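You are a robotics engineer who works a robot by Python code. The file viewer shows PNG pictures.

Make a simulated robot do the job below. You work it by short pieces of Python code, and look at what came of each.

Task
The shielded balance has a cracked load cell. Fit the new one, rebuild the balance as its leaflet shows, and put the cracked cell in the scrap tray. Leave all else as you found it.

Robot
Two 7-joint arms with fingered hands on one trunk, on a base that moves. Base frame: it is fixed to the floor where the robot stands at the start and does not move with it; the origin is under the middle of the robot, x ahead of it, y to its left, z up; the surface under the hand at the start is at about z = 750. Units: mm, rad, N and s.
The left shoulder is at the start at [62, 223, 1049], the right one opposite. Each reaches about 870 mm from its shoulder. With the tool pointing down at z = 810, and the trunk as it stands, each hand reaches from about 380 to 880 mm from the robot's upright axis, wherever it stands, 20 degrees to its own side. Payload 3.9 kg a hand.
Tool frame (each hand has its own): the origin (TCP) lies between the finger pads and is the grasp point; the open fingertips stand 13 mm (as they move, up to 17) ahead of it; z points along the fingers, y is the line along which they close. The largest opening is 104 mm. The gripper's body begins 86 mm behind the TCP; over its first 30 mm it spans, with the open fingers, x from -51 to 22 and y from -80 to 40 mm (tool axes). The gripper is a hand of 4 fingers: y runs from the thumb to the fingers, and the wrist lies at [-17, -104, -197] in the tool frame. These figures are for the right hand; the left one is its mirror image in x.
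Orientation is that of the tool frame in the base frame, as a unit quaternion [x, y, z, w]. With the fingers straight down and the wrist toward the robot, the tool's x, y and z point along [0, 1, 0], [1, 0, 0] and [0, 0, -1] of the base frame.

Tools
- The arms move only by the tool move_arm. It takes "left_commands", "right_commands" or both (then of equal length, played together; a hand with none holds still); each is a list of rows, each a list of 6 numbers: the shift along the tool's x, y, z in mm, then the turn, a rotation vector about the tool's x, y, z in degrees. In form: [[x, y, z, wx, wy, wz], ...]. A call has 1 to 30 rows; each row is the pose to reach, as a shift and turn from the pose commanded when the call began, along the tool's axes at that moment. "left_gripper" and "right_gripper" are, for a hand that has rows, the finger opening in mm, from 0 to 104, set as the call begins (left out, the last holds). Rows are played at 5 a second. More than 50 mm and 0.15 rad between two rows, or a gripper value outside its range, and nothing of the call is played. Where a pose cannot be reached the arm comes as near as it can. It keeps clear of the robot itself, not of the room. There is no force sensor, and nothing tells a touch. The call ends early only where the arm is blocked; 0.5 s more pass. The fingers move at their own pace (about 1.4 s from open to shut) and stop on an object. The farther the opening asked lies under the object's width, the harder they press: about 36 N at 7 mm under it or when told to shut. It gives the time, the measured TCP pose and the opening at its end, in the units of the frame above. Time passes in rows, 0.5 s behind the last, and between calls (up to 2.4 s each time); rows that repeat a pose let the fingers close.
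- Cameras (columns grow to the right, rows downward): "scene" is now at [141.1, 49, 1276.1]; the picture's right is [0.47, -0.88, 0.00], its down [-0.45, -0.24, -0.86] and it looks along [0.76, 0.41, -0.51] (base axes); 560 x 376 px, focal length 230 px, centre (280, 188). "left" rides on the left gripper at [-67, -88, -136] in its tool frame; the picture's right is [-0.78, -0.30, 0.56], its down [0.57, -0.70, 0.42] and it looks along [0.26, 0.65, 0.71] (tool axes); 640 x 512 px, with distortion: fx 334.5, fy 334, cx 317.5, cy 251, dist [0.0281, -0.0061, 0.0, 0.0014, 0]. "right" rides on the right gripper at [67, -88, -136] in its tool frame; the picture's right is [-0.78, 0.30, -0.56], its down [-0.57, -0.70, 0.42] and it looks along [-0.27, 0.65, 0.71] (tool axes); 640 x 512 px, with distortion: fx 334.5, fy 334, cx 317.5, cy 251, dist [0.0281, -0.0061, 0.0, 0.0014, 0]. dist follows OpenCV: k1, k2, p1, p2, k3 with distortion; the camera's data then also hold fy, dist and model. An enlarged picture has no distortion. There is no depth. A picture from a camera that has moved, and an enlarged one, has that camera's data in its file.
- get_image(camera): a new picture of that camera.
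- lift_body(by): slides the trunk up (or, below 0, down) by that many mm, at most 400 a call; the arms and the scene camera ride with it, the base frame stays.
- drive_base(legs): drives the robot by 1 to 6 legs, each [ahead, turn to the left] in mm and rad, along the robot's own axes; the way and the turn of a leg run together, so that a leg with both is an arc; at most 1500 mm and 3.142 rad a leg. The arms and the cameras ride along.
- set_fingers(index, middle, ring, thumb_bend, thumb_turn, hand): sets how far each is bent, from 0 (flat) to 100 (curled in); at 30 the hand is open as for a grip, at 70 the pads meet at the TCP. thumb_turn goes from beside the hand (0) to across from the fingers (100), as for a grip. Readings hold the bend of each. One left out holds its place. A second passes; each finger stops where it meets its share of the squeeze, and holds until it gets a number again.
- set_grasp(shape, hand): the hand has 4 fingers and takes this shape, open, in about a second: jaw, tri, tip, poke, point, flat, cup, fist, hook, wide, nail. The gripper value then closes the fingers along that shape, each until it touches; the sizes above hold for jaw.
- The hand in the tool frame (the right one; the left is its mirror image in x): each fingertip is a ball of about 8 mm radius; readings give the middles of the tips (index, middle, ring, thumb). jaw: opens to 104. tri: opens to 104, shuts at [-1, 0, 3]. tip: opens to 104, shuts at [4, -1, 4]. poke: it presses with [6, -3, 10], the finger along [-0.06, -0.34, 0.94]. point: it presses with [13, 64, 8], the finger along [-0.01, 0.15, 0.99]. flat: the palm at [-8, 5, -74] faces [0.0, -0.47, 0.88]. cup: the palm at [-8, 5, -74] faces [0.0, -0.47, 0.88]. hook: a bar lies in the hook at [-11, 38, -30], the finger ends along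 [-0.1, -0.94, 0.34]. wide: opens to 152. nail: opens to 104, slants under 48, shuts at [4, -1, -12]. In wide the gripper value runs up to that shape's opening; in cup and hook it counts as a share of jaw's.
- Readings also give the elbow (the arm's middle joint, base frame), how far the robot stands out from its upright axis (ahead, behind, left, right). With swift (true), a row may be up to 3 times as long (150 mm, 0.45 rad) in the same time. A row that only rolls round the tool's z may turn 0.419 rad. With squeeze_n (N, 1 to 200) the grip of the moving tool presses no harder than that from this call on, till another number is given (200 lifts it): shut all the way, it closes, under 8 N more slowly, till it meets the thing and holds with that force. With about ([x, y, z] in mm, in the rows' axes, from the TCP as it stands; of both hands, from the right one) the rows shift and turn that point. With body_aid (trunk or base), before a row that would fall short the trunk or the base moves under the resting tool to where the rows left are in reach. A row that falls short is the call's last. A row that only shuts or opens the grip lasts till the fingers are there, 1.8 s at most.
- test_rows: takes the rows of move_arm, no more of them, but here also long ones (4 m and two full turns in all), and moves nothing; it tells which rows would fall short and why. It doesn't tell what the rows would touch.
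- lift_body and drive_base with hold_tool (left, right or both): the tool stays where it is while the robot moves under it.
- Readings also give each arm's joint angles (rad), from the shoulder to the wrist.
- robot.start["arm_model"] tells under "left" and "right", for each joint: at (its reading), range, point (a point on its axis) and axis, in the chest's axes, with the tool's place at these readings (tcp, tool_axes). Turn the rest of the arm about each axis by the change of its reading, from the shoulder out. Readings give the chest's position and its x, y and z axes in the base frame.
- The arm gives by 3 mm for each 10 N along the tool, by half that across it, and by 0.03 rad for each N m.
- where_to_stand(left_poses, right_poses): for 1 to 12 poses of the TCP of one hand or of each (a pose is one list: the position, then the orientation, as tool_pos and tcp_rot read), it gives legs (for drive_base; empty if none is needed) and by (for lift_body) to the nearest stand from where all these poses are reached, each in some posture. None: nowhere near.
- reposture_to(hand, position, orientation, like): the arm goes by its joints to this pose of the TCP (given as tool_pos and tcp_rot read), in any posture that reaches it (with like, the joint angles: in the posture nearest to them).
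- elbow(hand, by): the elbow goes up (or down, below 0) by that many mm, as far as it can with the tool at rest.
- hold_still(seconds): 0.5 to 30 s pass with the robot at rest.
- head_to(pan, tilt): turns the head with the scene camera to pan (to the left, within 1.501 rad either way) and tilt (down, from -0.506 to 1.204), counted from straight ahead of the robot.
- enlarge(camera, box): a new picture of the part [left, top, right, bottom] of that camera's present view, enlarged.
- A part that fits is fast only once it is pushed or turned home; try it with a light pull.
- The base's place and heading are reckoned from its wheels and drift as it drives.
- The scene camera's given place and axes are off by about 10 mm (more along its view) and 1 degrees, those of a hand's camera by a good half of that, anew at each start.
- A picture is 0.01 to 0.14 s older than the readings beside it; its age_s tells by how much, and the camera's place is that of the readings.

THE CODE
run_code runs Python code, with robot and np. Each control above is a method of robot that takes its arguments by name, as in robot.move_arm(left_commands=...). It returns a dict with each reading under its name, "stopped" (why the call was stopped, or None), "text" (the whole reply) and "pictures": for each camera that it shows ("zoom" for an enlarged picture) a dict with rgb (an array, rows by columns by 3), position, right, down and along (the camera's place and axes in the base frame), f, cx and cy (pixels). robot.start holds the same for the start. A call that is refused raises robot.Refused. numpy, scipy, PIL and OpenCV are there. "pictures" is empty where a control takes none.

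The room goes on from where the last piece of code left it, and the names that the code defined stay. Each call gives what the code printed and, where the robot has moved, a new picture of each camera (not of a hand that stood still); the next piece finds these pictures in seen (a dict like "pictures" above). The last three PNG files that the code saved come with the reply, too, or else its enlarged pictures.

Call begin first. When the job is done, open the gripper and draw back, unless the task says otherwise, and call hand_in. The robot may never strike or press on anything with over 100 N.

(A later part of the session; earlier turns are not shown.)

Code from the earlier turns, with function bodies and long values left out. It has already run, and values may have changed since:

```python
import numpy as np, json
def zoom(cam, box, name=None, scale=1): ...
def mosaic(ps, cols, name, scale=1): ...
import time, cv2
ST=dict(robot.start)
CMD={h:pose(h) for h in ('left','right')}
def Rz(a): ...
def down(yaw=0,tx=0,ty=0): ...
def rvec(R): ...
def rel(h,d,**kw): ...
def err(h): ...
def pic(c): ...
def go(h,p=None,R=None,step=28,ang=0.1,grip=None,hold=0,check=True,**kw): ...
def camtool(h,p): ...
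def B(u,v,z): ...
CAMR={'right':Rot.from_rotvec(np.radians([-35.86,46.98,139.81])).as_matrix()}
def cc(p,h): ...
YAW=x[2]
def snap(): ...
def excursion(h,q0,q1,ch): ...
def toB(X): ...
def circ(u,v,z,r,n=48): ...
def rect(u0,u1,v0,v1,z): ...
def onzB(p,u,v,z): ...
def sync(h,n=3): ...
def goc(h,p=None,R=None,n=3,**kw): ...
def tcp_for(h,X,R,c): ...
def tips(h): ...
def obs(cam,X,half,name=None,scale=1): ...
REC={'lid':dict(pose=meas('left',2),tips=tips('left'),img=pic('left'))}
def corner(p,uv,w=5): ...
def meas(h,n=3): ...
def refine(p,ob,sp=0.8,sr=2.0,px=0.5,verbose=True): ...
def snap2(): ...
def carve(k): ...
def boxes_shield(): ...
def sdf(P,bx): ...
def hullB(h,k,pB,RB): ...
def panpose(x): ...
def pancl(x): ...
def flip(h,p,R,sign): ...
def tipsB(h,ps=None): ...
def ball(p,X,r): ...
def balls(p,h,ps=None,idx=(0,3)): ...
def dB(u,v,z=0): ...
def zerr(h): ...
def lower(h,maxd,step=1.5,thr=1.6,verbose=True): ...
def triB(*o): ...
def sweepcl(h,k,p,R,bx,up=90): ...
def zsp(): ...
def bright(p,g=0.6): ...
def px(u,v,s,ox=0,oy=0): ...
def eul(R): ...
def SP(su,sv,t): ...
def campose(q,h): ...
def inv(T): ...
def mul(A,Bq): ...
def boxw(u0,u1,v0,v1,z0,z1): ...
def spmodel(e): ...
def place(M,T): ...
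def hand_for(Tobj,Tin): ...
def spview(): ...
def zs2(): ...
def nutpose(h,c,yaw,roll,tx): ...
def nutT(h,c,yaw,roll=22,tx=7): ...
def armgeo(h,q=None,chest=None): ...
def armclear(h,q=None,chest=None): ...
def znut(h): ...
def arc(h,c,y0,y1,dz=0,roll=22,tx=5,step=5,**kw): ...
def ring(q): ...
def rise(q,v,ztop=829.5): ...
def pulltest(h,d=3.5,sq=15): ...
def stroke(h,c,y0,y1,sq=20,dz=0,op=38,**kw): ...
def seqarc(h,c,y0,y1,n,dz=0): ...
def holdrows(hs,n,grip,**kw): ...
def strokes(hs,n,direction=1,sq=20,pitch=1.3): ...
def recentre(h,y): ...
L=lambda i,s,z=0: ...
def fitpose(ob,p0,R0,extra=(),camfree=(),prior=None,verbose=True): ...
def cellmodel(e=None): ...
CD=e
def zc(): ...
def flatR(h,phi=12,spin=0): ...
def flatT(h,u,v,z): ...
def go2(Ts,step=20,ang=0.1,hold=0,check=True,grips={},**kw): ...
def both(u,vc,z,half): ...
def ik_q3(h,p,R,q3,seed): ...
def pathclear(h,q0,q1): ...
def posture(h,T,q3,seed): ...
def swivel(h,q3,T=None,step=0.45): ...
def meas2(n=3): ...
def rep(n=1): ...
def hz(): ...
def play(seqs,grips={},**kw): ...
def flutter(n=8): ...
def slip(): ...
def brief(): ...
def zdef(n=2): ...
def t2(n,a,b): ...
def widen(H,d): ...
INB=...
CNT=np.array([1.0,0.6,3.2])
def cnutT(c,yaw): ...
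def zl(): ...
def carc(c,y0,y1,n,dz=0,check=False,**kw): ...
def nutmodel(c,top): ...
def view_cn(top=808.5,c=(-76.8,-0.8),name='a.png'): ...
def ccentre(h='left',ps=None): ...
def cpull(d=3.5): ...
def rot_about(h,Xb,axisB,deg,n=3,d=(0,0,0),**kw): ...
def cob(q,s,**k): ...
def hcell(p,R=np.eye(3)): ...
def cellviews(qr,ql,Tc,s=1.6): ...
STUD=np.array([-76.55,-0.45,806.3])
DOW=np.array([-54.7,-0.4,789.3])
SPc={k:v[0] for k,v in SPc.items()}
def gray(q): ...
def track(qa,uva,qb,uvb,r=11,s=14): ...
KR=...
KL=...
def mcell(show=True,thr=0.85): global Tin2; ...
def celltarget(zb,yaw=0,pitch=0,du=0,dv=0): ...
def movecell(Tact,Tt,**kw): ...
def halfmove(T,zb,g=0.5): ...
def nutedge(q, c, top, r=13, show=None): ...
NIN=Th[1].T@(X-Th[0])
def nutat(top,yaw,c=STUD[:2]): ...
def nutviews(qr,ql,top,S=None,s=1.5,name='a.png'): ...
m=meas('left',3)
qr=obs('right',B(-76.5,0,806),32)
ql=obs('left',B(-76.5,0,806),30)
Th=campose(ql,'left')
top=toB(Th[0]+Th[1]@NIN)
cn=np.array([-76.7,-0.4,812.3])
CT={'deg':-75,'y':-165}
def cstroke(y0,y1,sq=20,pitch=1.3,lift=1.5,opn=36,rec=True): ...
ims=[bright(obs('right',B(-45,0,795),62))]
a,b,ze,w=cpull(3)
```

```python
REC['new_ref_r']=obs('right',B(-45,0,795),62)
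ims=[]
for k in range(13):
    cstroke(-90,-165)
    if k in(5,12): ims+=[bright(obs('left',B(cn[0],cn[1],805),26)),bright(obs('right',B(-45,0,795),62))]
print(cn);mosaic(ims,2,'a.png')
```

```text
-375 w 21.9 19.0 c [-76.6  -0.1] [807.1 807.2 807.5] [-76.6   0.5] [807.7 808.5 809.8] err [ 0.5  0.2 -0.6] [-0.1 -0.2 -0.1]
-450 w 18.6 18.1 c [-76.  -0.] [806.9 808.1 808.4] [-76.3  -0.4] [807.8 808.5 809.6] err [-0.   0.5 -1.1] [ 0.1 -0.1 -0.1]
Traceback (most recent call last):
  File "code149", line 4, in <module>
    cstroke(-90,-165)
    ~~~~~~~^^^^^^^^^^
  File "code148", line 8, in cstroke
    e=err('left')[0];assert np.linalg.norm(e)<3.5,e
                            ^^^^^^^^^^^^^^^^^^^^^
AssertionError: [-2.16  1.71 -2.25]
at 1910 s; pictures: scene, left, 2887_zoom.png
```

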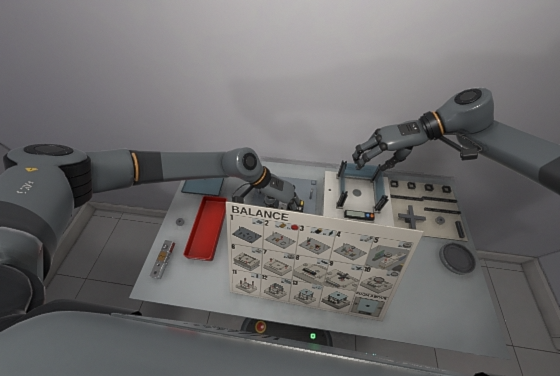

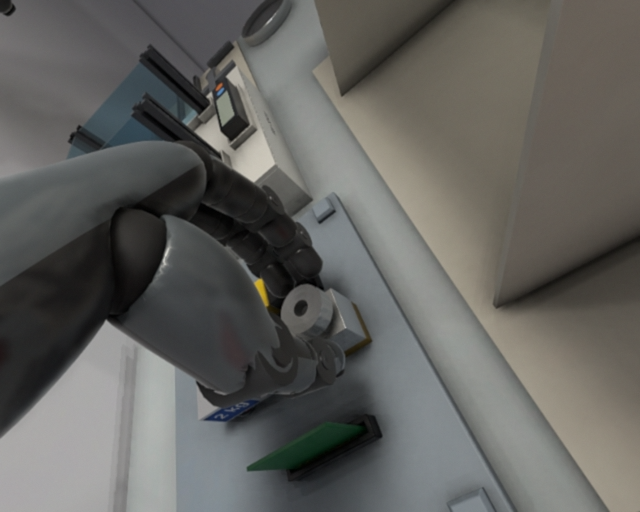

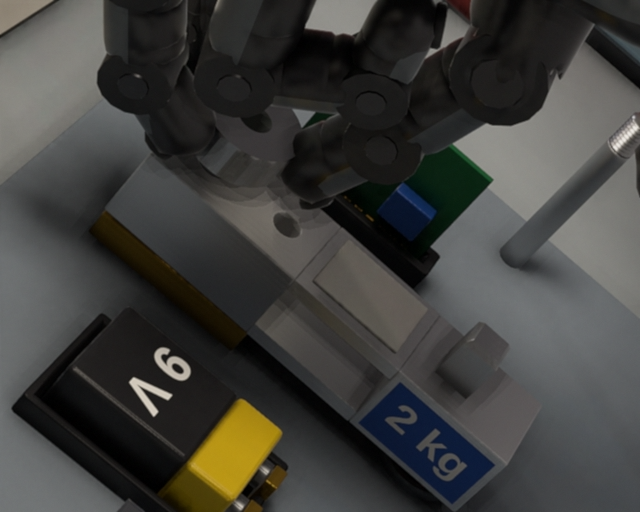

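```python
def cstroke(y0,y1,sq=20,pitch=1.3,lift=1.5,opn=36,zmin=805.8):
    ycur=CT.get('y',-90)
    go('left',grip=opn,hold=2,check=False)
    n=max(1,int(np.ceil(abs(ycur-y0)/16)))
    play({'left':[cnutT(cn+[0,0,lift],ycur+(y0-ycur)*i/n) for i in range(0,n+1)]+[cnutT(cn+[0,0,lift],y0)]*2});CT['y']=y0
    for t in range(3):
        sync('left',2+t);go('left',*cnutT(cn,y0),check=False,hold=1)
        z=zerr('left');e=(z[0]+z[1])/2
        if np.linalg.norm(e)<1.8: break
    assert np.linalg.norm(e)<3,e
    go('left',grip=5,hold=4,squeeze_n=sq,check=False)
    c0=ccentre();w0=ST['left_width'];assert 10<w0<24,w0
    dz=max(pitch*(y1-y0)/360,zmin-cn[2])
    carc(cn,y0,y1,max(2,int(np.ceil(abs(y1-y0)/7.5))),dz);cn[2]+=dz;CT['y']=y1;CT['deg']+=y1-y0
    c1=ccentre();w1=ST['left_width']
    print(CT['deg'],'w',w0,w1,'c',c0[0],c0[2],c1[0],c1[2],'err',err('left')[0].round(1),err('left')[1].round(1))
    assert 10<w1<24,w1
    assert min(armclear('left').values())>10,armclear('left')
ims=[]
for k in range(11):
    cstroke(-90,-165 if k<7 else -155)
    if k in(5,10): ims+=[bright(obs('left',B(cn[0],cn[1],805),26)),bright(obs('right',B(-45,0,795),62))]
print(cn);mosaic(ims,2,'a.png')
```

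```text
-525 w 17.4 17.7 c [-76.  -1.] [808.3 808.1 809.1] [-74.7  -0.3] [808.3 807.1 807.7] err [ 0.4  1.8 -1. ] [-0.1  0.2 -0.3]
-600 w 17.7 16.9 c [-77.2  -0.1] [807.  807.2 808.5] [-75.4  -0.8] [808.1 808.  809.6] err [0.3 0.5 0.2] [ 0.3  0.1 -0. ]
-675 w 18.9 17.7 c [-76.9   0.4] [807.  805.5 808.5] [-75.1  -1.2] [807.5 806.1 807.8] err [ 1.5  0.2 -1.3] [ 0.1 -0.1  0. ]
-750 w 17.0 16.3 c [-76.2   0.2] [806.8 807.  809.1] [-76.8  -0.3] [806.3 806.8 806.8] err [-1.5  0.7 -0.9] [ 0.   0.3 -0.3]
-825 w 18.2 17.7 c [-75.8  -0.5] [806.1 805.5 807.3] [-76.   -0.2] [805.3 805.  806.8] err [-0.1  0.6 -1.4] [0.3 0.2 0.3]
-900 w 17.5 16.4 c [-77.3   0.1] [804.3 805.5 807. ] [-76.7  -0.6] [805.6 806.8 808.2] err [-0.9  1.5 -0.6] [ 0.3  0.2 -0.1]
-975 w 18.6 16.9 c [-76.    0.7] [806.4 805.3 807.4] [-76.2  -0.6] [805.8 805.7 808. ] err [ 0.3 -0.8 -0.5] [-0.   0.2 -0.1]
-1040 w 16.2 15.6 c [-75.8  -0.1] [806.4 806.1 807.4] [-75.8  -0.4] [804.5 804.1 805.5] err [-0.9  2.6 -2.2] [ 0.2  0.3 -0.3]
-1105 w 16.0 15.6 c [-78.1  -1.1] [803.8 804.2 805. ] [-76.6   0. ] [805.3 805.6 806.3] err [-0.8  0.  -0.2] [ 0.1 -0.1 -0.3]
-1170 w 15.5 14.7 c [-76.6   0.3] [803.7 804.3 804.2] [-74.4  -0.9] [803.6 804.1 803.9] err [ 0.8  0.2 -1.7] [ 0.2  0.4 -0.3]
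-1235 w 17.1 16.9 c [-77.6   0.7] [804.8 804.2 806.9] [-76.6   0.1] [804.3 803.8 806. ] err [-0.2  0.3 -1.3] [-0.3  0.  -0. ]
[-76.7   -0.4  806.11]
at 2006 s; pictures: scene, left, a.png
```

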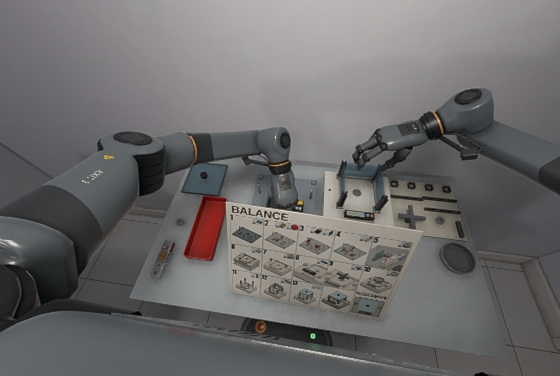

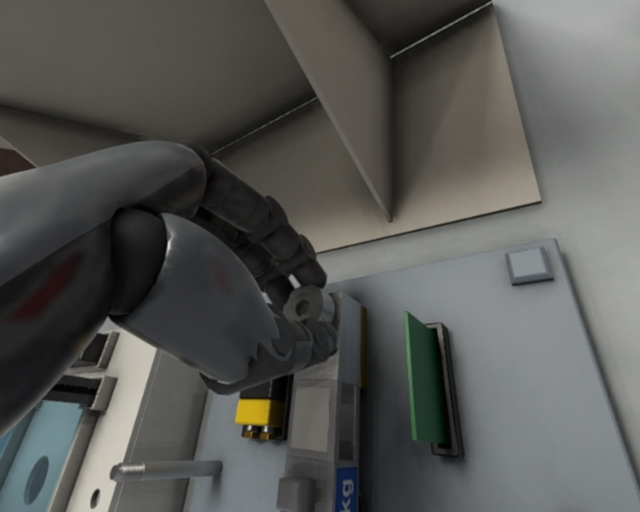

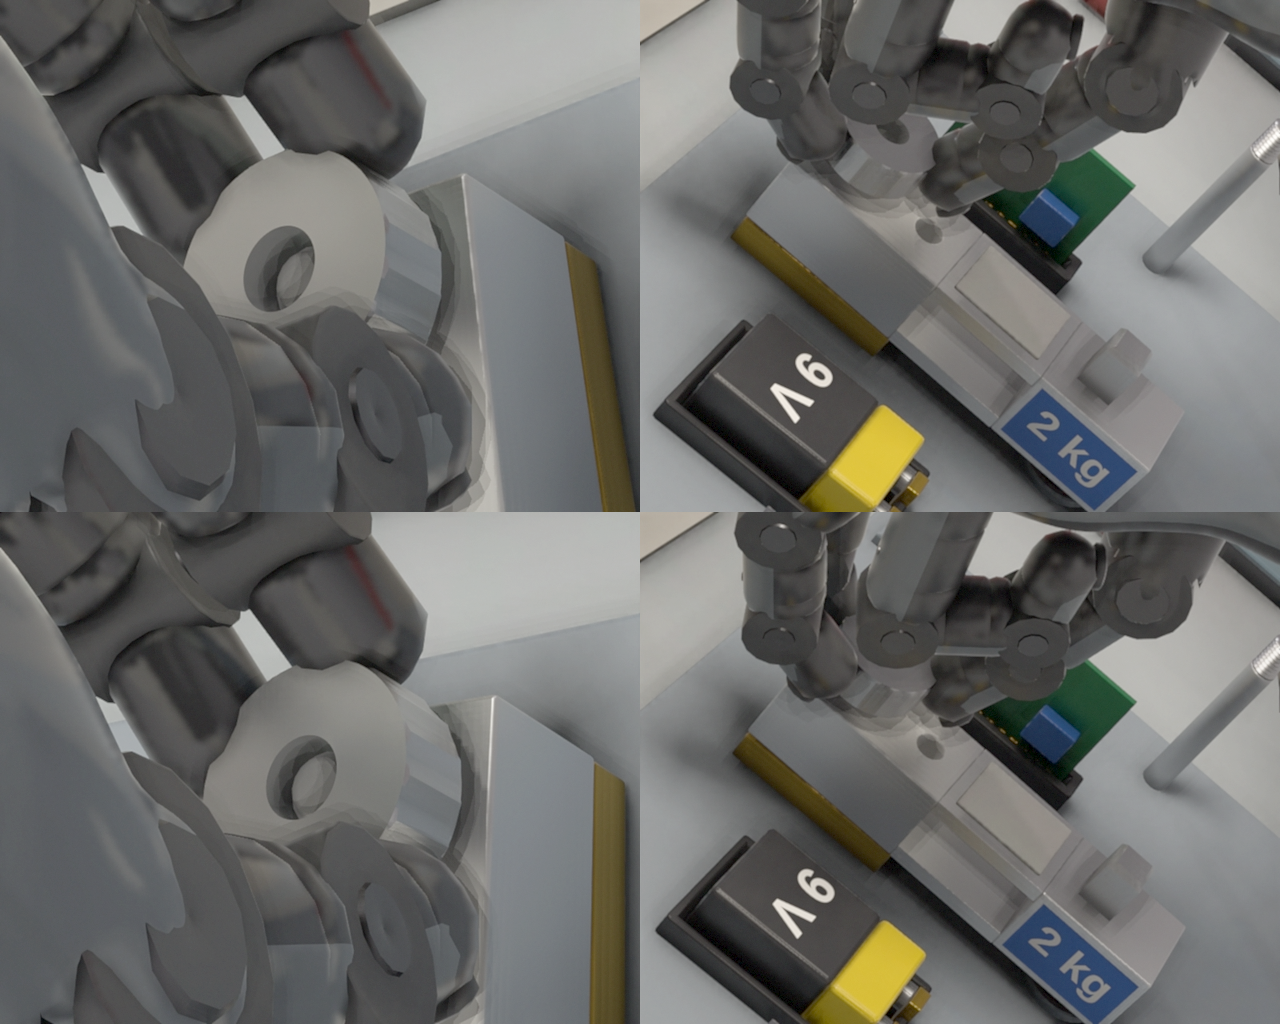

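```python
def yawlag(h,n=4):
    v=[]
    for i in range(n):
        c,C=camtool(h,pic(h));U,_,V=np.linalg.svd(C);R=U@V@CAMR[h].T
        v+= [np.degrees(rvec(R@CMD[h][1].T))[2]]
        play({h:[CMD[h]]});v+=[err(h)[1][2]]
    return round(float(np.mean(v)),2)
ims=[];ims2=[]
for k in range(3):
    cstroke(-90,-150);print('  lag',yawlag('left',2),np.array(tips('left')).round(1)[[0,1,3]].tolist())
    ims.append(bright(obs('left',B(cn[0],cn[1],805),26)));ims2.append(bright(obs('right',B(-45,0,795),62)))
mosaic(ims+ims2,3,'a.png')
```

```text
-1295 w 17.1 16.0 c [-75.7  -0.7] [804.8 804.5 806.5] [-76.6  -0.6] [805.1 804.6 806.7] err [-0.5 -1.3 -0.8] [ 0.2  0.4 -0.6]
  lag -0.46 [[-7.5, 15.3, 3.3], [11.1, 13.7, 3.7], [-0.1, -18.3, 1.5]]
-1355 w 15.1 15.2 c [-76.6   0.4] [805.6 806.3 807. ] [-76.3  -0.8] [803.8 804.5 805.4] err [-1.5 -0.1 -0.7] [ 0.3  0.1 -0.1]
  lag -0.02 [[-8.4, 13.3, 4.5], [11.0, 14.7, 3.7], [-1.1, -18.2, 2.9]]
-1415 w 15.5 15.0 c [-75.9  -0.8] [803.4 803.5 804.2] [-77.1  -1.2] [803.  803.2 803.8] err [-1.1  0.7 -1.8] [ 0.   0.  -0.3]
  lag -0.16 [[-8.1, 15.0, 4.2], [11.2, 16.6, 4.0], [0.3, -16.8, 3.4]]
at 2034 s; pictures: scene, left, a.png
```

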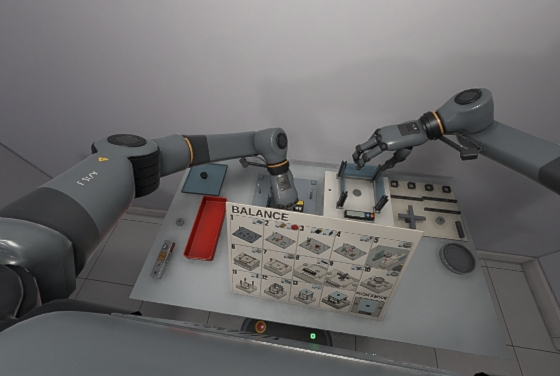

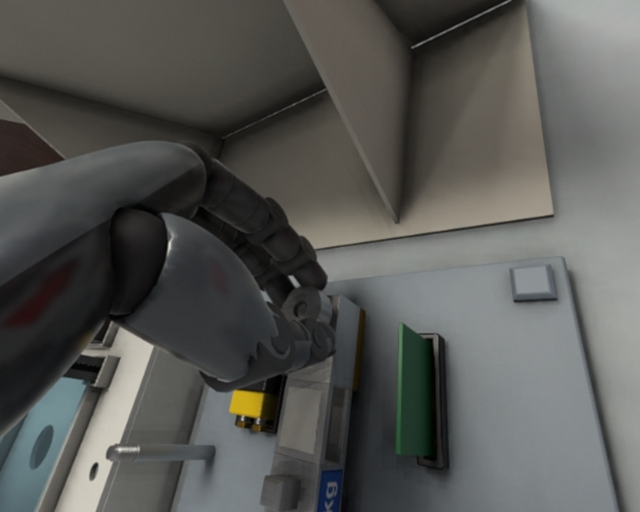

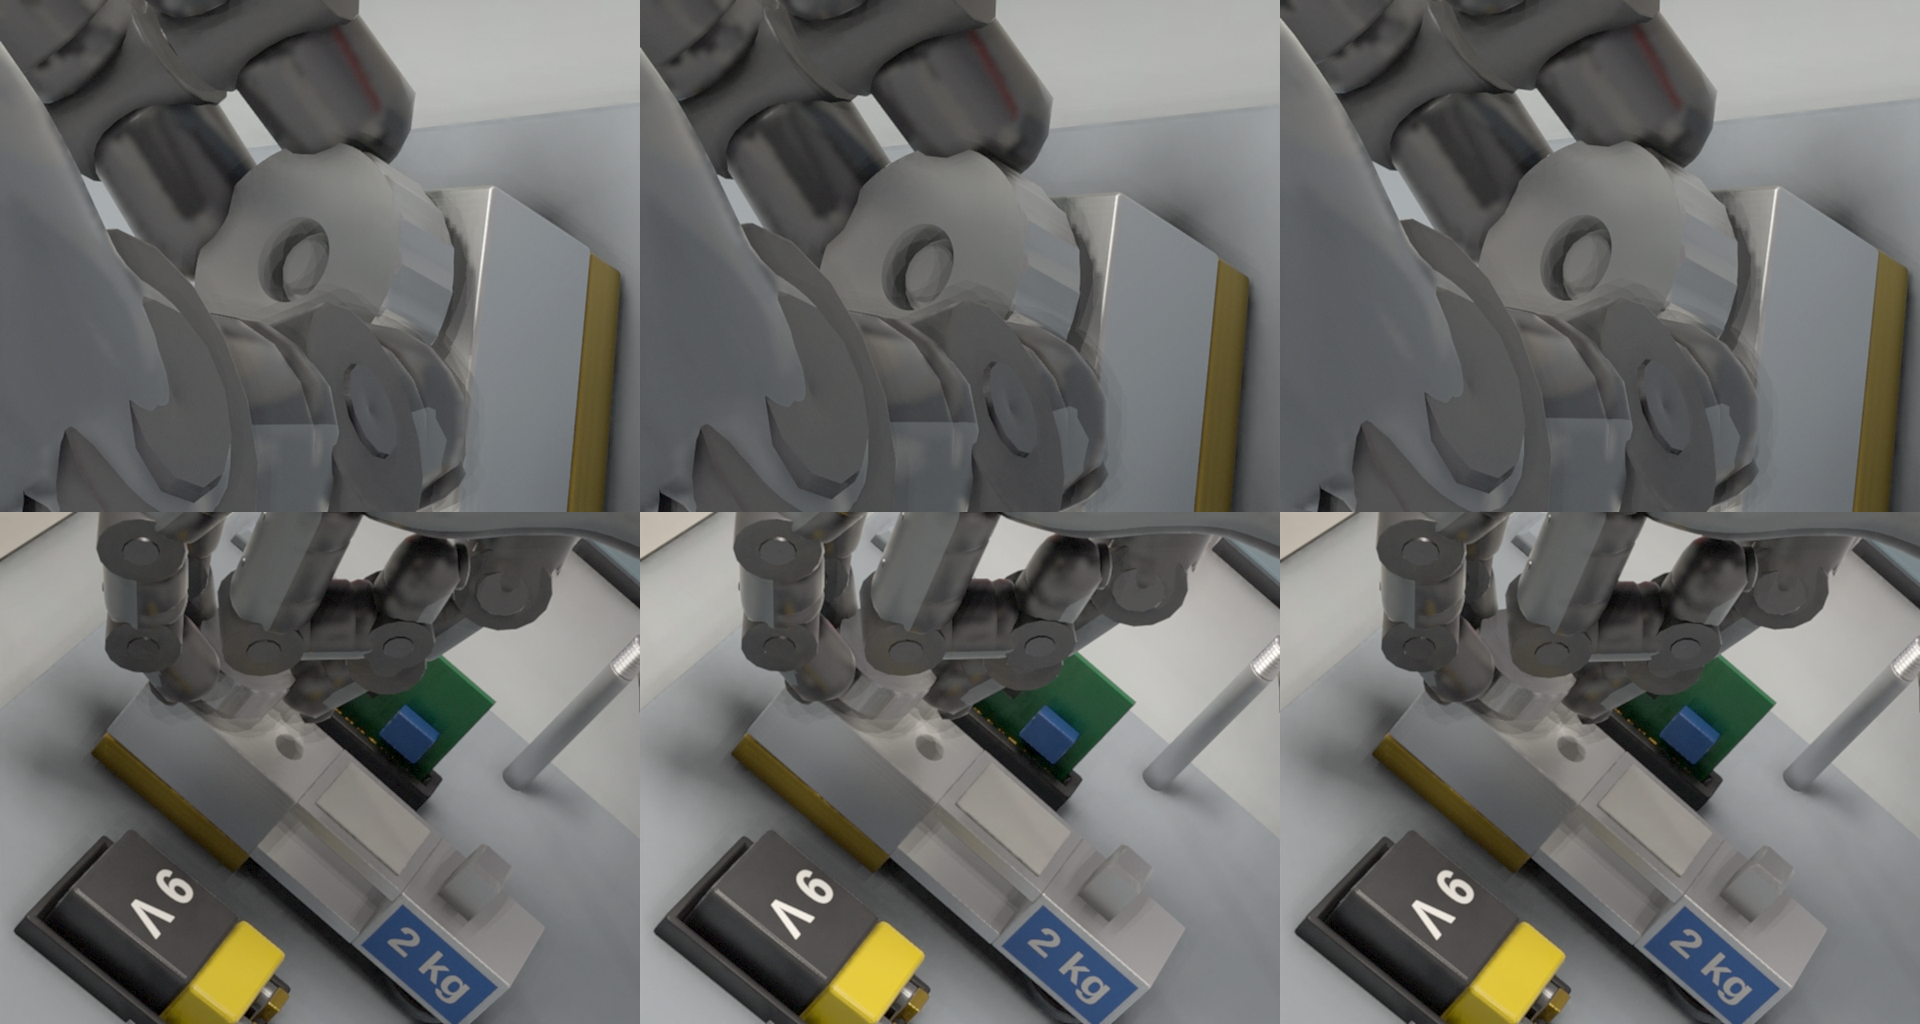

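```python
def cstroke2(y0=-90,n=5,d=-10,sq=22):
    ycur=CT.get('y',-90);go('left',grip=36,hold=2,check=False)
    m=max(1,int(np.ceil(abs(ycur-y0)/16)))
    play({'left':[cnutT(cn+[0,0,1.5],ycur+(y0-ycur)*i/m) for i in range(0,m+1)]+[cnutT(cn+[0,0,1.5],y0)]*2});CT['y']=y0
    sync('left',3);go('left',*cnutT(cn,y0),check=False,hold=1)
    go('left',grip=5,hold=4,squeeze_n=sq,check=False)
    out=[];lg=[]
    for k in range(n+1):
        if k: carc(cn,y0+d*(k-1),y0+d*k,2);CT['y']=y0+d*k;CT['deg']+=d
        q=bright(cc(zoom('left',[285,280,345,328]),'left'));out.append(cv2.resize(q['rgb'],(320,256),interpolation=cv2.INTER_AREA))
        lg.append(round(float((err('left')[1][2]+np.degrees(rvec(campose(q,'left')[1]@CMD['left'][1].T))[2])/2),2))
        if not 10<ST['left_width']<24: break
    print(CT['deg'],'lag',lg,ST['left_width'],ccentre(),np.array(tips('left')).round(1)[[0,1,3]].tolist())
    return out
cn[2]=806.2
ims=cstroke2()+cstroke2()+cstroke2()
mosaic(ims,6,'a.png');b=obs('right',B(-45,0,795),62,'b.png')
```

```text
-1465 lag [-0.03, 0.07, 0.15, -0.09, 0.06, -0.08] 15.2 (array([-76.4,   0.1]), np.float64(18.1), array([804.2, 803.8, 806. ])) [[-9.0, 14.0, 4.3], [10.9, 15.6, 4.7], [-0.1, -18.1, 2.5]]
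-1515 lag [-0.09, 0.13, 0.22, 0.27, 0.42, 0.45] 16.9 (array([-76.3,   1.2]), np.float64(18.2), array([804.2, 803.6, 806.3])) [[-8.2, 14.3, 4.1], [10.7, 16.5, 4.7], [-0.2, -18.0, 2.0]]
-1565 lag [-0.31, 0.02, -0.24, -0.19, -0.05, 0.2] 14.2 (array([-77.6,  -0.4]), np.float64(17.4), array([804. , 803.4, 805.3])) [[-8.2, 14.3, 3.8], [10.8, 14.6, 4.4], [0.3, -17.5, 2.5]]
at 2068 s; pictures: scene, left, a.png, b.png
```

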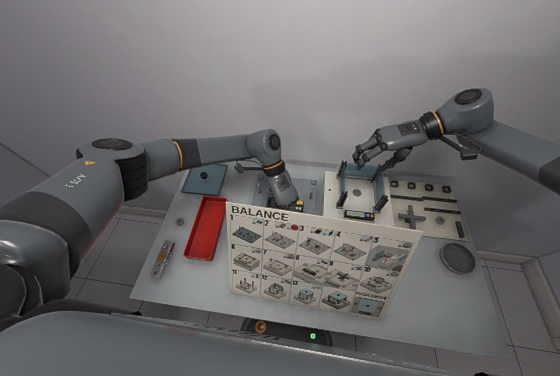

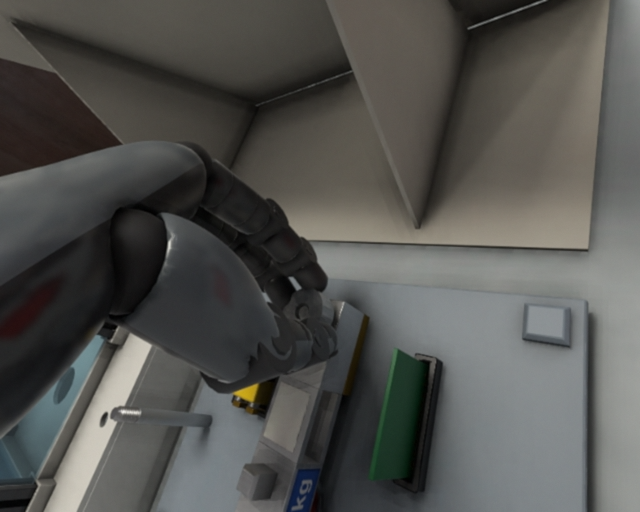

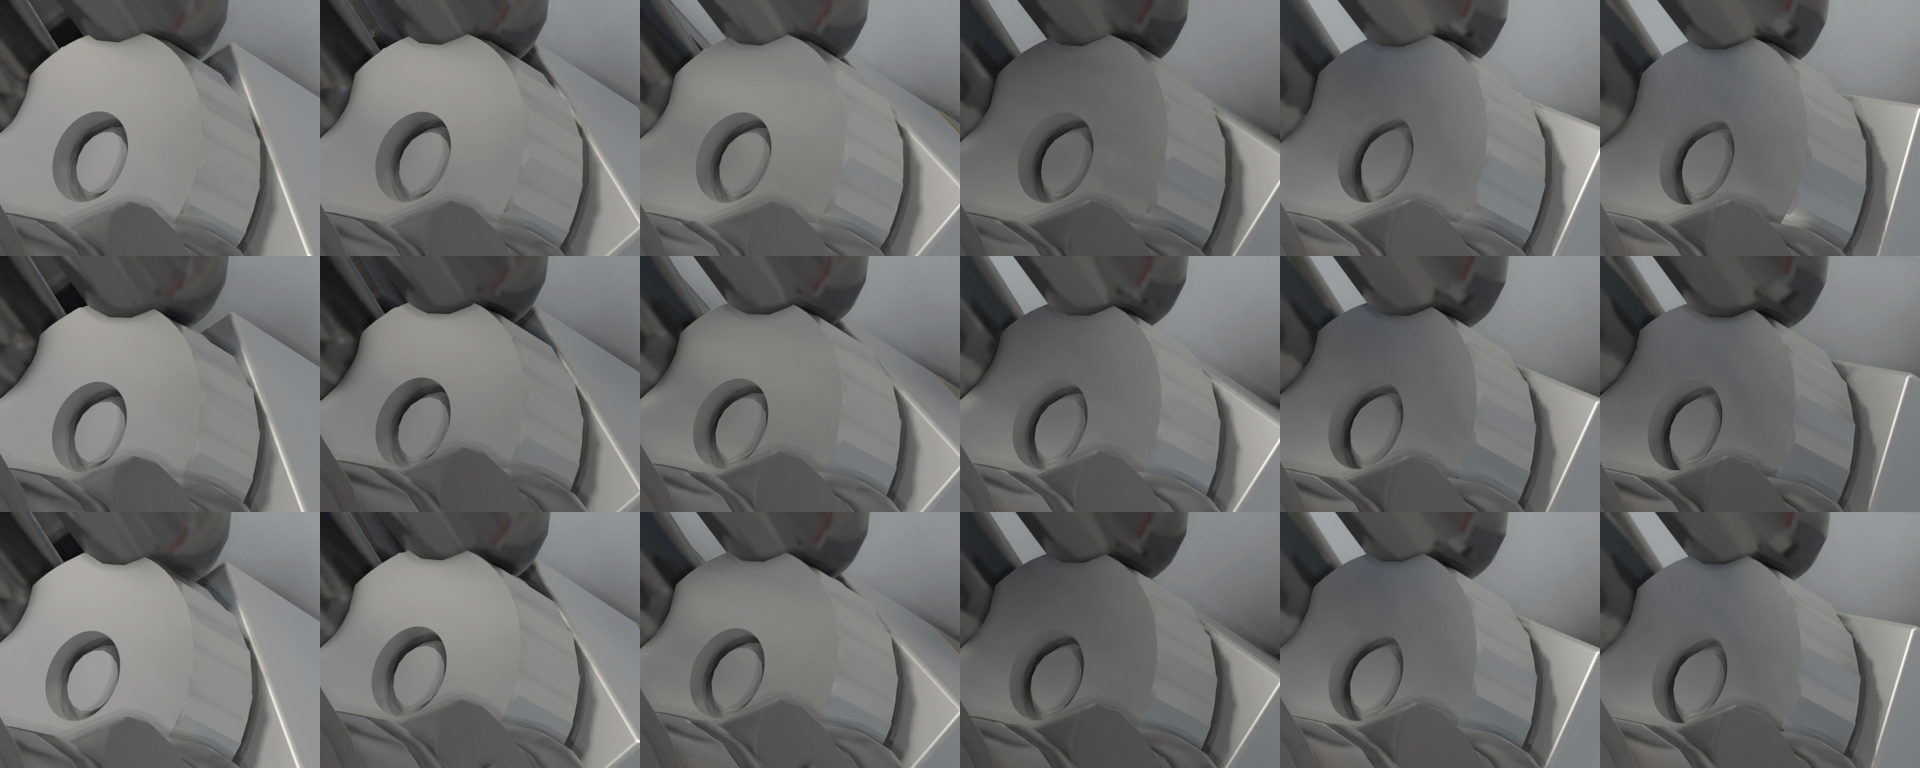

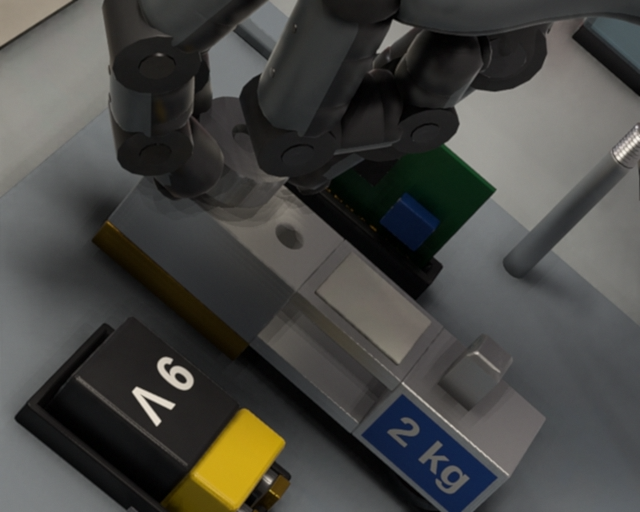

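```python
ims=cstroke2()+cstroke2()+cstroke2()
mosaic(ims,6,'a.png');b=obs('right',B(-45,0,795),62,'b.png')
```

```text
-1615 lag [-0.14, 0.28, 0.47, 0.34, 0.51, 0.21] 14.3 (array([-77.4,  -0.4]), np.float64(17.8), array([802.5, 803.7, 805.1])) [[-7.5, 16.5, 5.0], [10.5, 15.1, 3.8], [-1.5, -17.3, 2.6]]
-1665 lag [-0.3, -0.18, 0.04, 0.13, 0.27, 0.42] 17.3 (array([-76.6,   1.9]), np.float64(17.9), array([804.4, 804.9, 805.9])) [[-8.2, 17.0, 3.7], [10.9, 14.2, 3.2], [-2.3, -17.2, 2.0]]
!! left off by [-5.51  5.47 -3.3 ] 0.008
-1715 lag [-0.18, 0.26, 0.26, 0.05, -0.03, 0.06] 14.8 (array([-77.4,   1.4]), np.float64(17.6), array([802.9, 801.7, 804.6])) [[-8.0, 9.5, 3.3], [10.9, 17.3, 4.3], [-1.6, -15.3, 1.5]]
at 2099 s; pictures: scene, left, a.png, b.png
```

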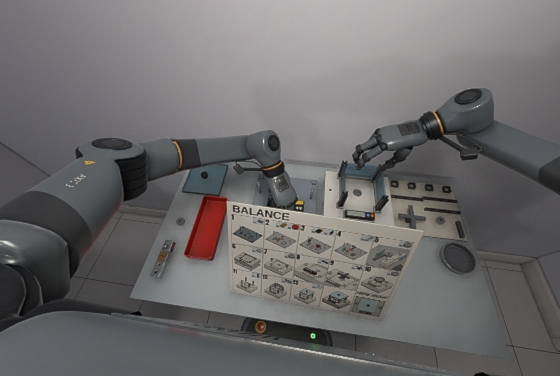

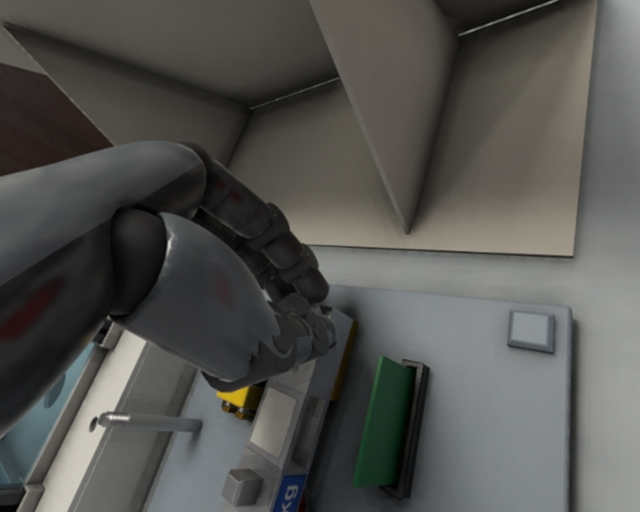

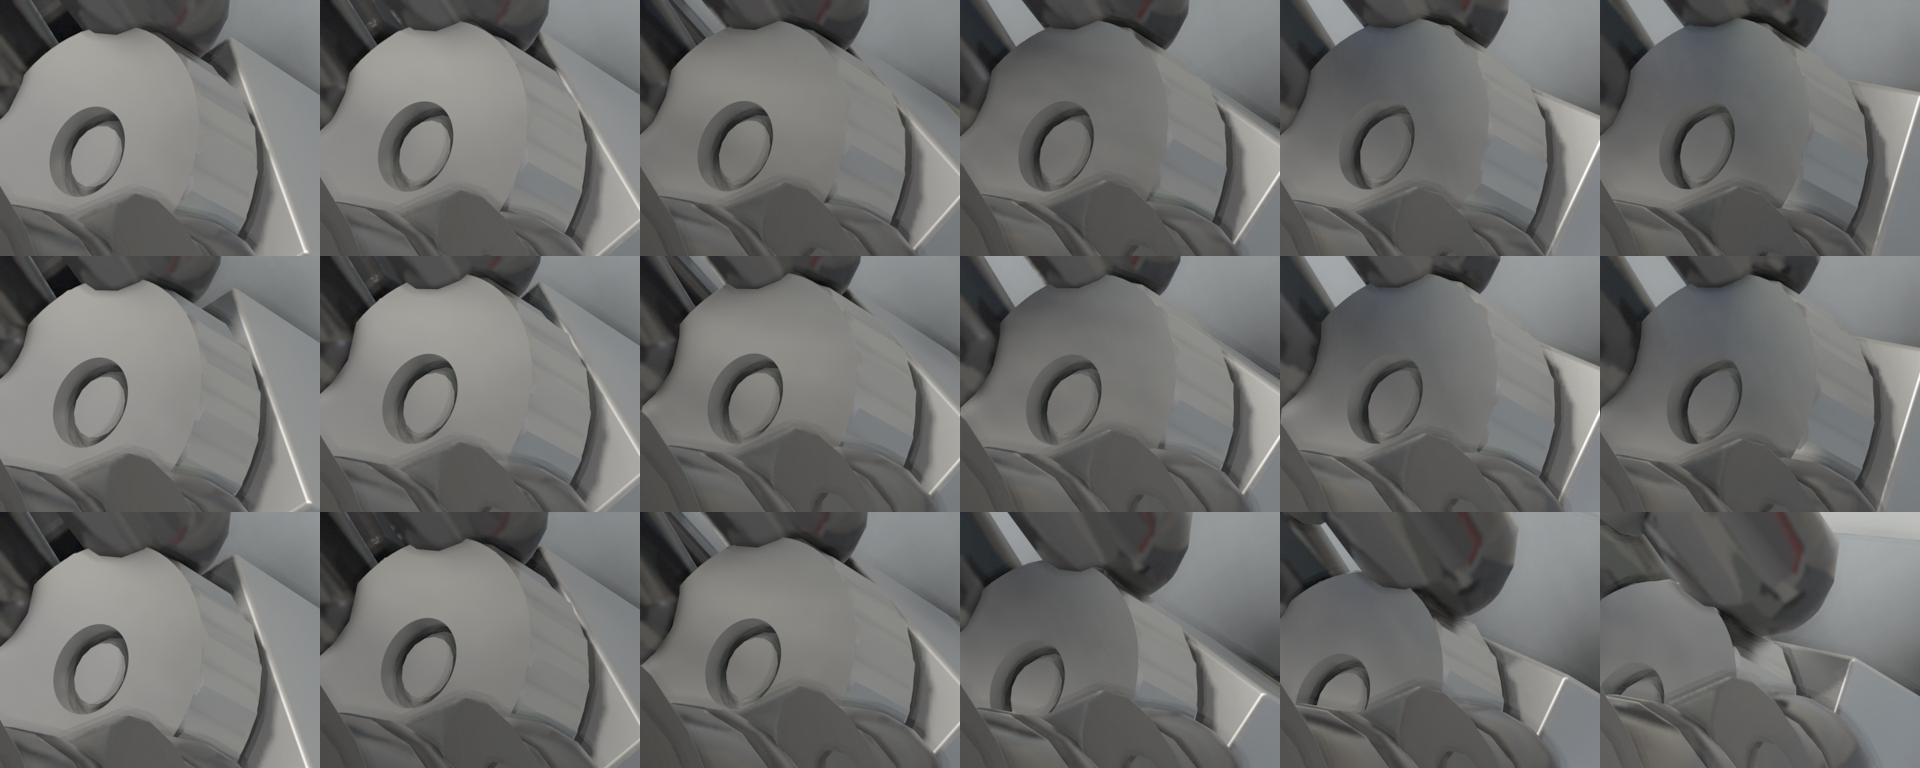

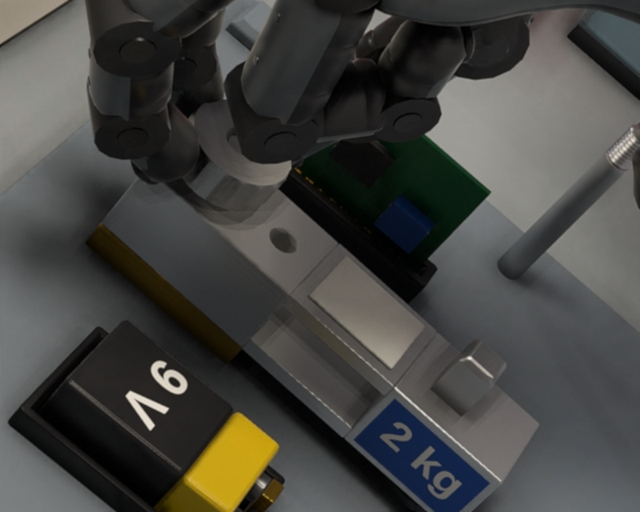

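```python
go('left',CMD['left'][0]+np.array([-3,3,1.5]),grip=38,hold=4,check=False)
rel('left',(0,0,6),step=2,check=False);print(err('left'))
goc('left',*cnutT([cn[0],cn[1],825],-140),step=5)
goc('left',*cnutT([4,-0.5,850],-90),step=15)
qr=obs('right',B(-35,0,790),66);ql=obs('left',B(-35,0,790),70)
cellviews(qr,ql,(B(-0.5,-0.4,793.6),Rz(YAW)))
c=bright(obs('right',B(-76,0,797),24));d=bright(obs('left',B(-76,0,800),24));mosaic([c,d],2,'c.png')
```

```text
(array([-0.61,  0.57, -2.3 ]), array([ 0.15,  0.06, -0.26]))
at 2108 s; pictures: scene, left, a.png, b.png, c.png
```

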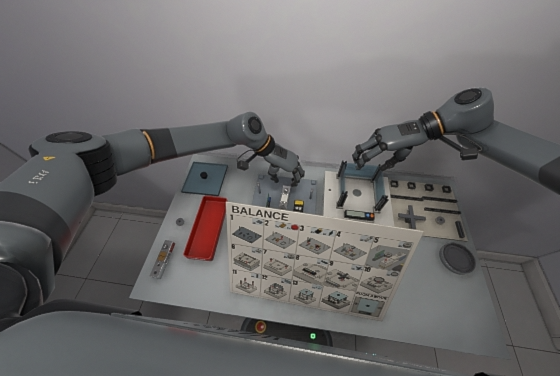

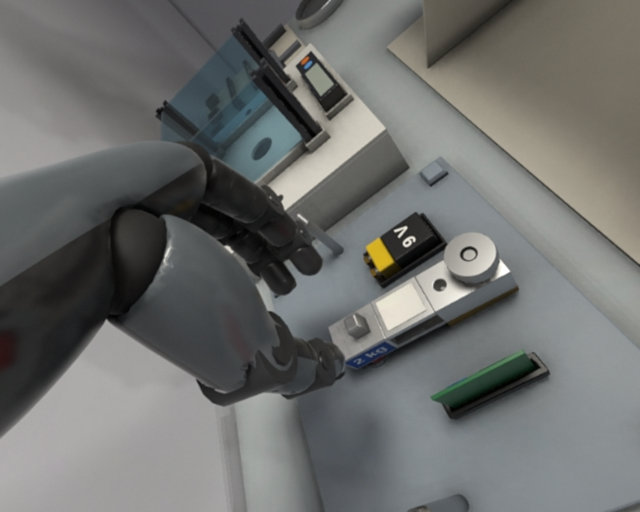

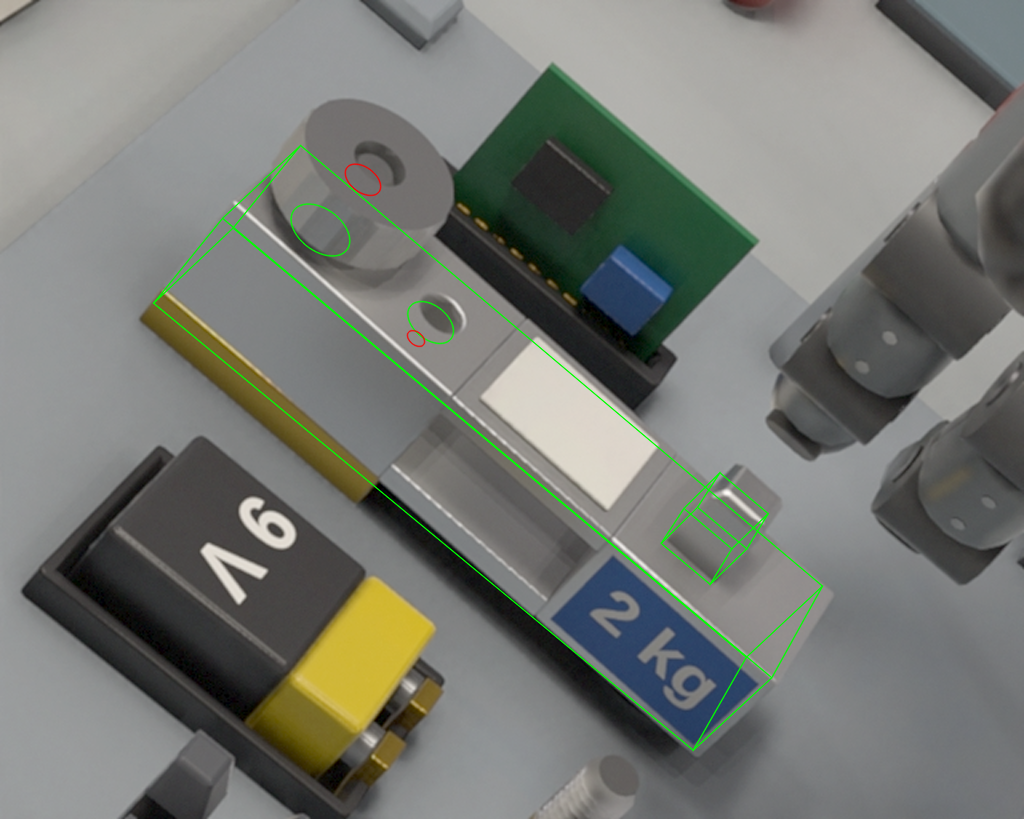

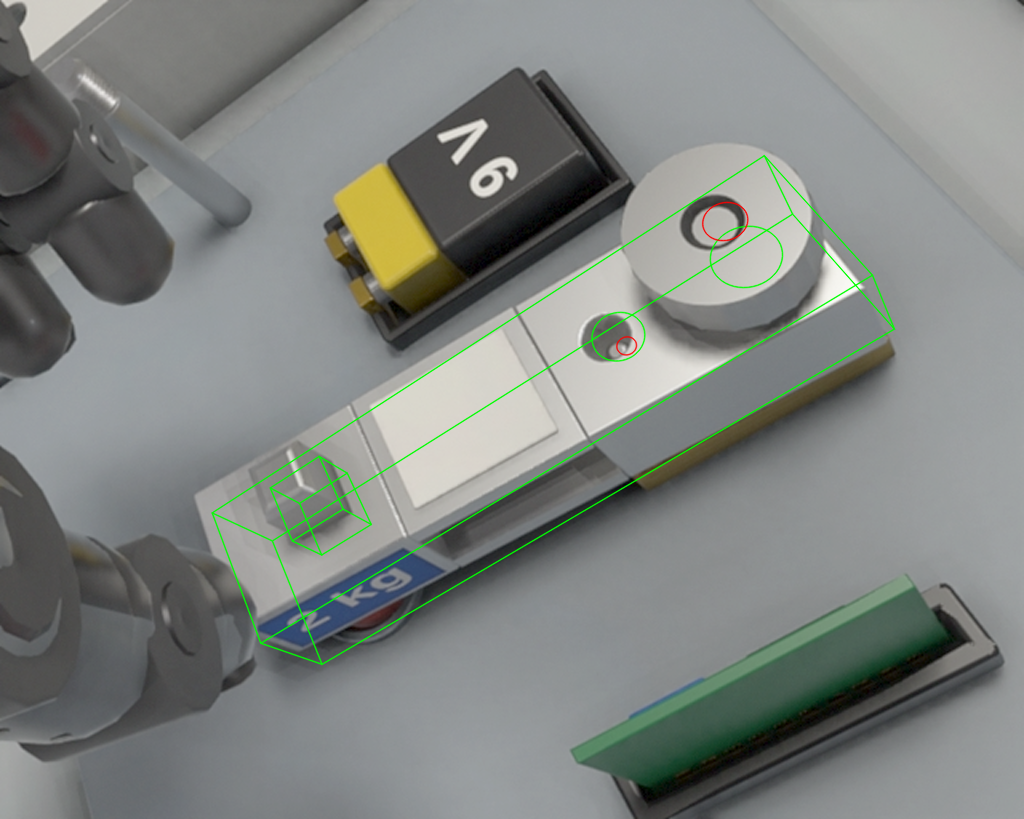

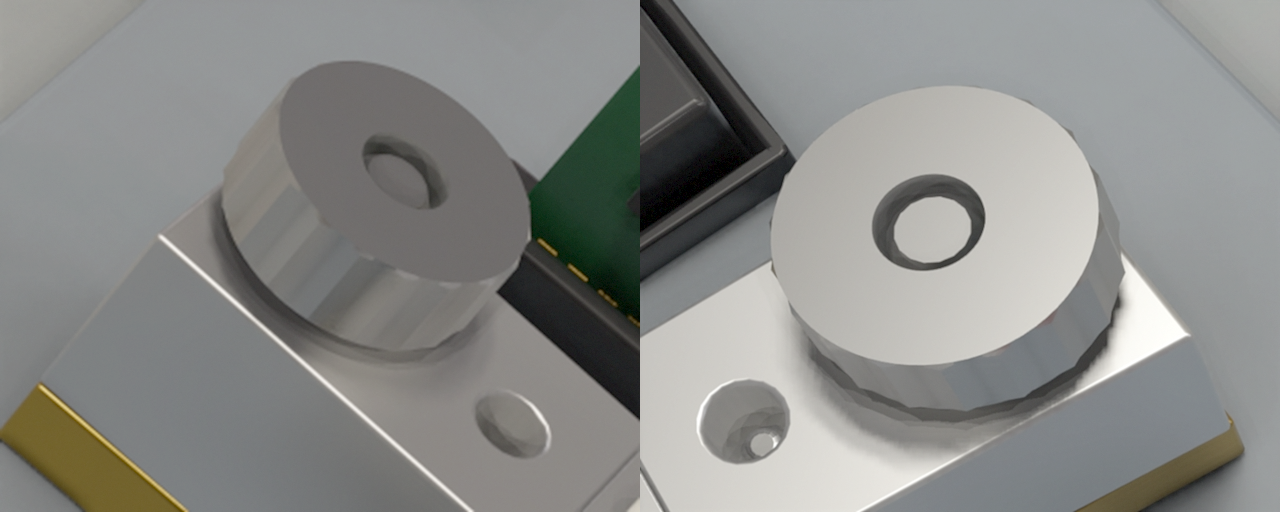

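```python
PCBb=KL['st'][-1][0];PCBf=SPc['pcbF'];print(PCBb,KR['st'][4][0],KR['st'][3][0])
qr2=refine(qr,[(SPc['F-'],px(164,293,1.6)),(PCBf,px(553,64,1.6)),(KR['st'][4][0],px(759,240,1.6)),(STUD,px(374,170,1.6))])
ql2=refine(ql,[(STUD,px(715,225,1.6)),(PCBf,px(914,585,1.6)),(DOW,px(616,350,1.6)),(KR['st'][4][0],px(580,762,1.6))])
ob=cob(qr2,1.6,Fm=(236,203),Bm=(771,679),Bp=(833,595),Bmb=(692,752),h=(444,313),fm=(452,399),fp=(530,321),bm=(612,540),bp=(677,456))+cob(ql2,1.6,Fp=(862,286),Bm=(195,496),h=(606,338),fm=(515,308),fp=(590,436),bm=(353,406),bp=(407,540))
p,R,_=fitpose(ob,B(0,0,793.6),Rz(YAW));print(toB(p),np.degrees(rvec(Rz(-YAW)@R)),toB(p+R@[CD[6],0,0]))
print('peg top',triB((qr2,*px(747,490,1.6)),(ql2,*px(277,472,1.6))))
# studs of the housing in the same pictures
print('right stud base',onzB(ql2,*px(232,211,1.6),763))
NEWC=(toB(p),Rz(-YAW)@R)
```

```text
[-22.87  51.81 806.7 ] [-23.09  51.29 806.7 ] [-37.45 -40.02 782.  ]
refine [-0.53  0.76  0.7  -1.27 -2.87  0.41] res 1.33
refine [ 1.77 -0.7   1.79  0.57  2.06  2.42] res 2.72
res [0.2 2.4 1.7 1.2 0.9 1.6 2.2 1.4 1.  0.6 1.4 0.7 0.7 2.4 1.7 1.9] extra []
[ -0.45  -3.48 793.84] [ 1.17  0.16 -2.79] [-76.45   0.21 794.09]
peg top (array([ -2.06,  -4.16, 808.68]), [0.1, 0.1])
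right stud base [ -0.02 -92.08 763.  ]
at 2108 s; pictures: none, as the robot has not moved
```

```python
g=np.array([4.5,-3.6,787.5])
R=down(-92.5);H=hullB('left','tri38',g-R@CNT,R);print(sdf(H,INB).min(0).round(1))
goc('left',*cnutT([g[0],g[1],812],-92.5),step=10,grip=38)
go('left',*cnutT(g,-92.5),step=4,check=False);sync('left',3);go('left',*cnutT(g,-92.5),check=False,hold=1)
go('left',grip=5,hold=6,squeeze_n=10,check=False);go('left',grip=4,hold=2,squeeze_n=20,check=False)
print(ST['left_width'],tipsB('left',meas('left',2)).round(1),zerr('left'))
ZL=[300,170,560,378]
def cellyaw_l(): 
    q=cc(zoom('left',ZL),'left');return q
q0=cellyaw_l();ims=[bright(q0)];rr=[bright(obs('right',B(-45,0,790),55))]
for k in range(2):
    rot_about('left',(-76.5,-0.4,790),(0,0,1),1.3,3)
    print(zerr('left'),err('left'));ims.append(bright(cellyaw_l()));rr.append(bright(obs('right',B(-45,0,790),55)))
mosaic(ims+rr,3,'a.png')
```

```text
[21.  21.9 26.9  5.9 35.5 22.5 15.7]
20.5 [[ -3.1 -20.5 786.4]
 [ 15.2 -22.5 785.7]
 [ 35.8   0.6 853.2]
 [  5.4  14.8 787. ]] (array([ 1.34,  0.49, -1.3 ]), array([ 0.65,  0.18, -1.56]))
(array([ 0.89, -1.13, -0.5 ]), array([ 0.36, -1.91, -0.99])) (array([ 0.65, -0.8 , -0.6 ]), array([-0.34, -0.02, -0.22]))
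(array([-0.14, -2.67, -1.35]), array([ 0.35, -2.55, -1.23])) (array([-0.05, -3.21, -1.4 ]), array([-0.35,  0.09, -0.03]))
at 2119 s; pictures: scene, left, a.png
```

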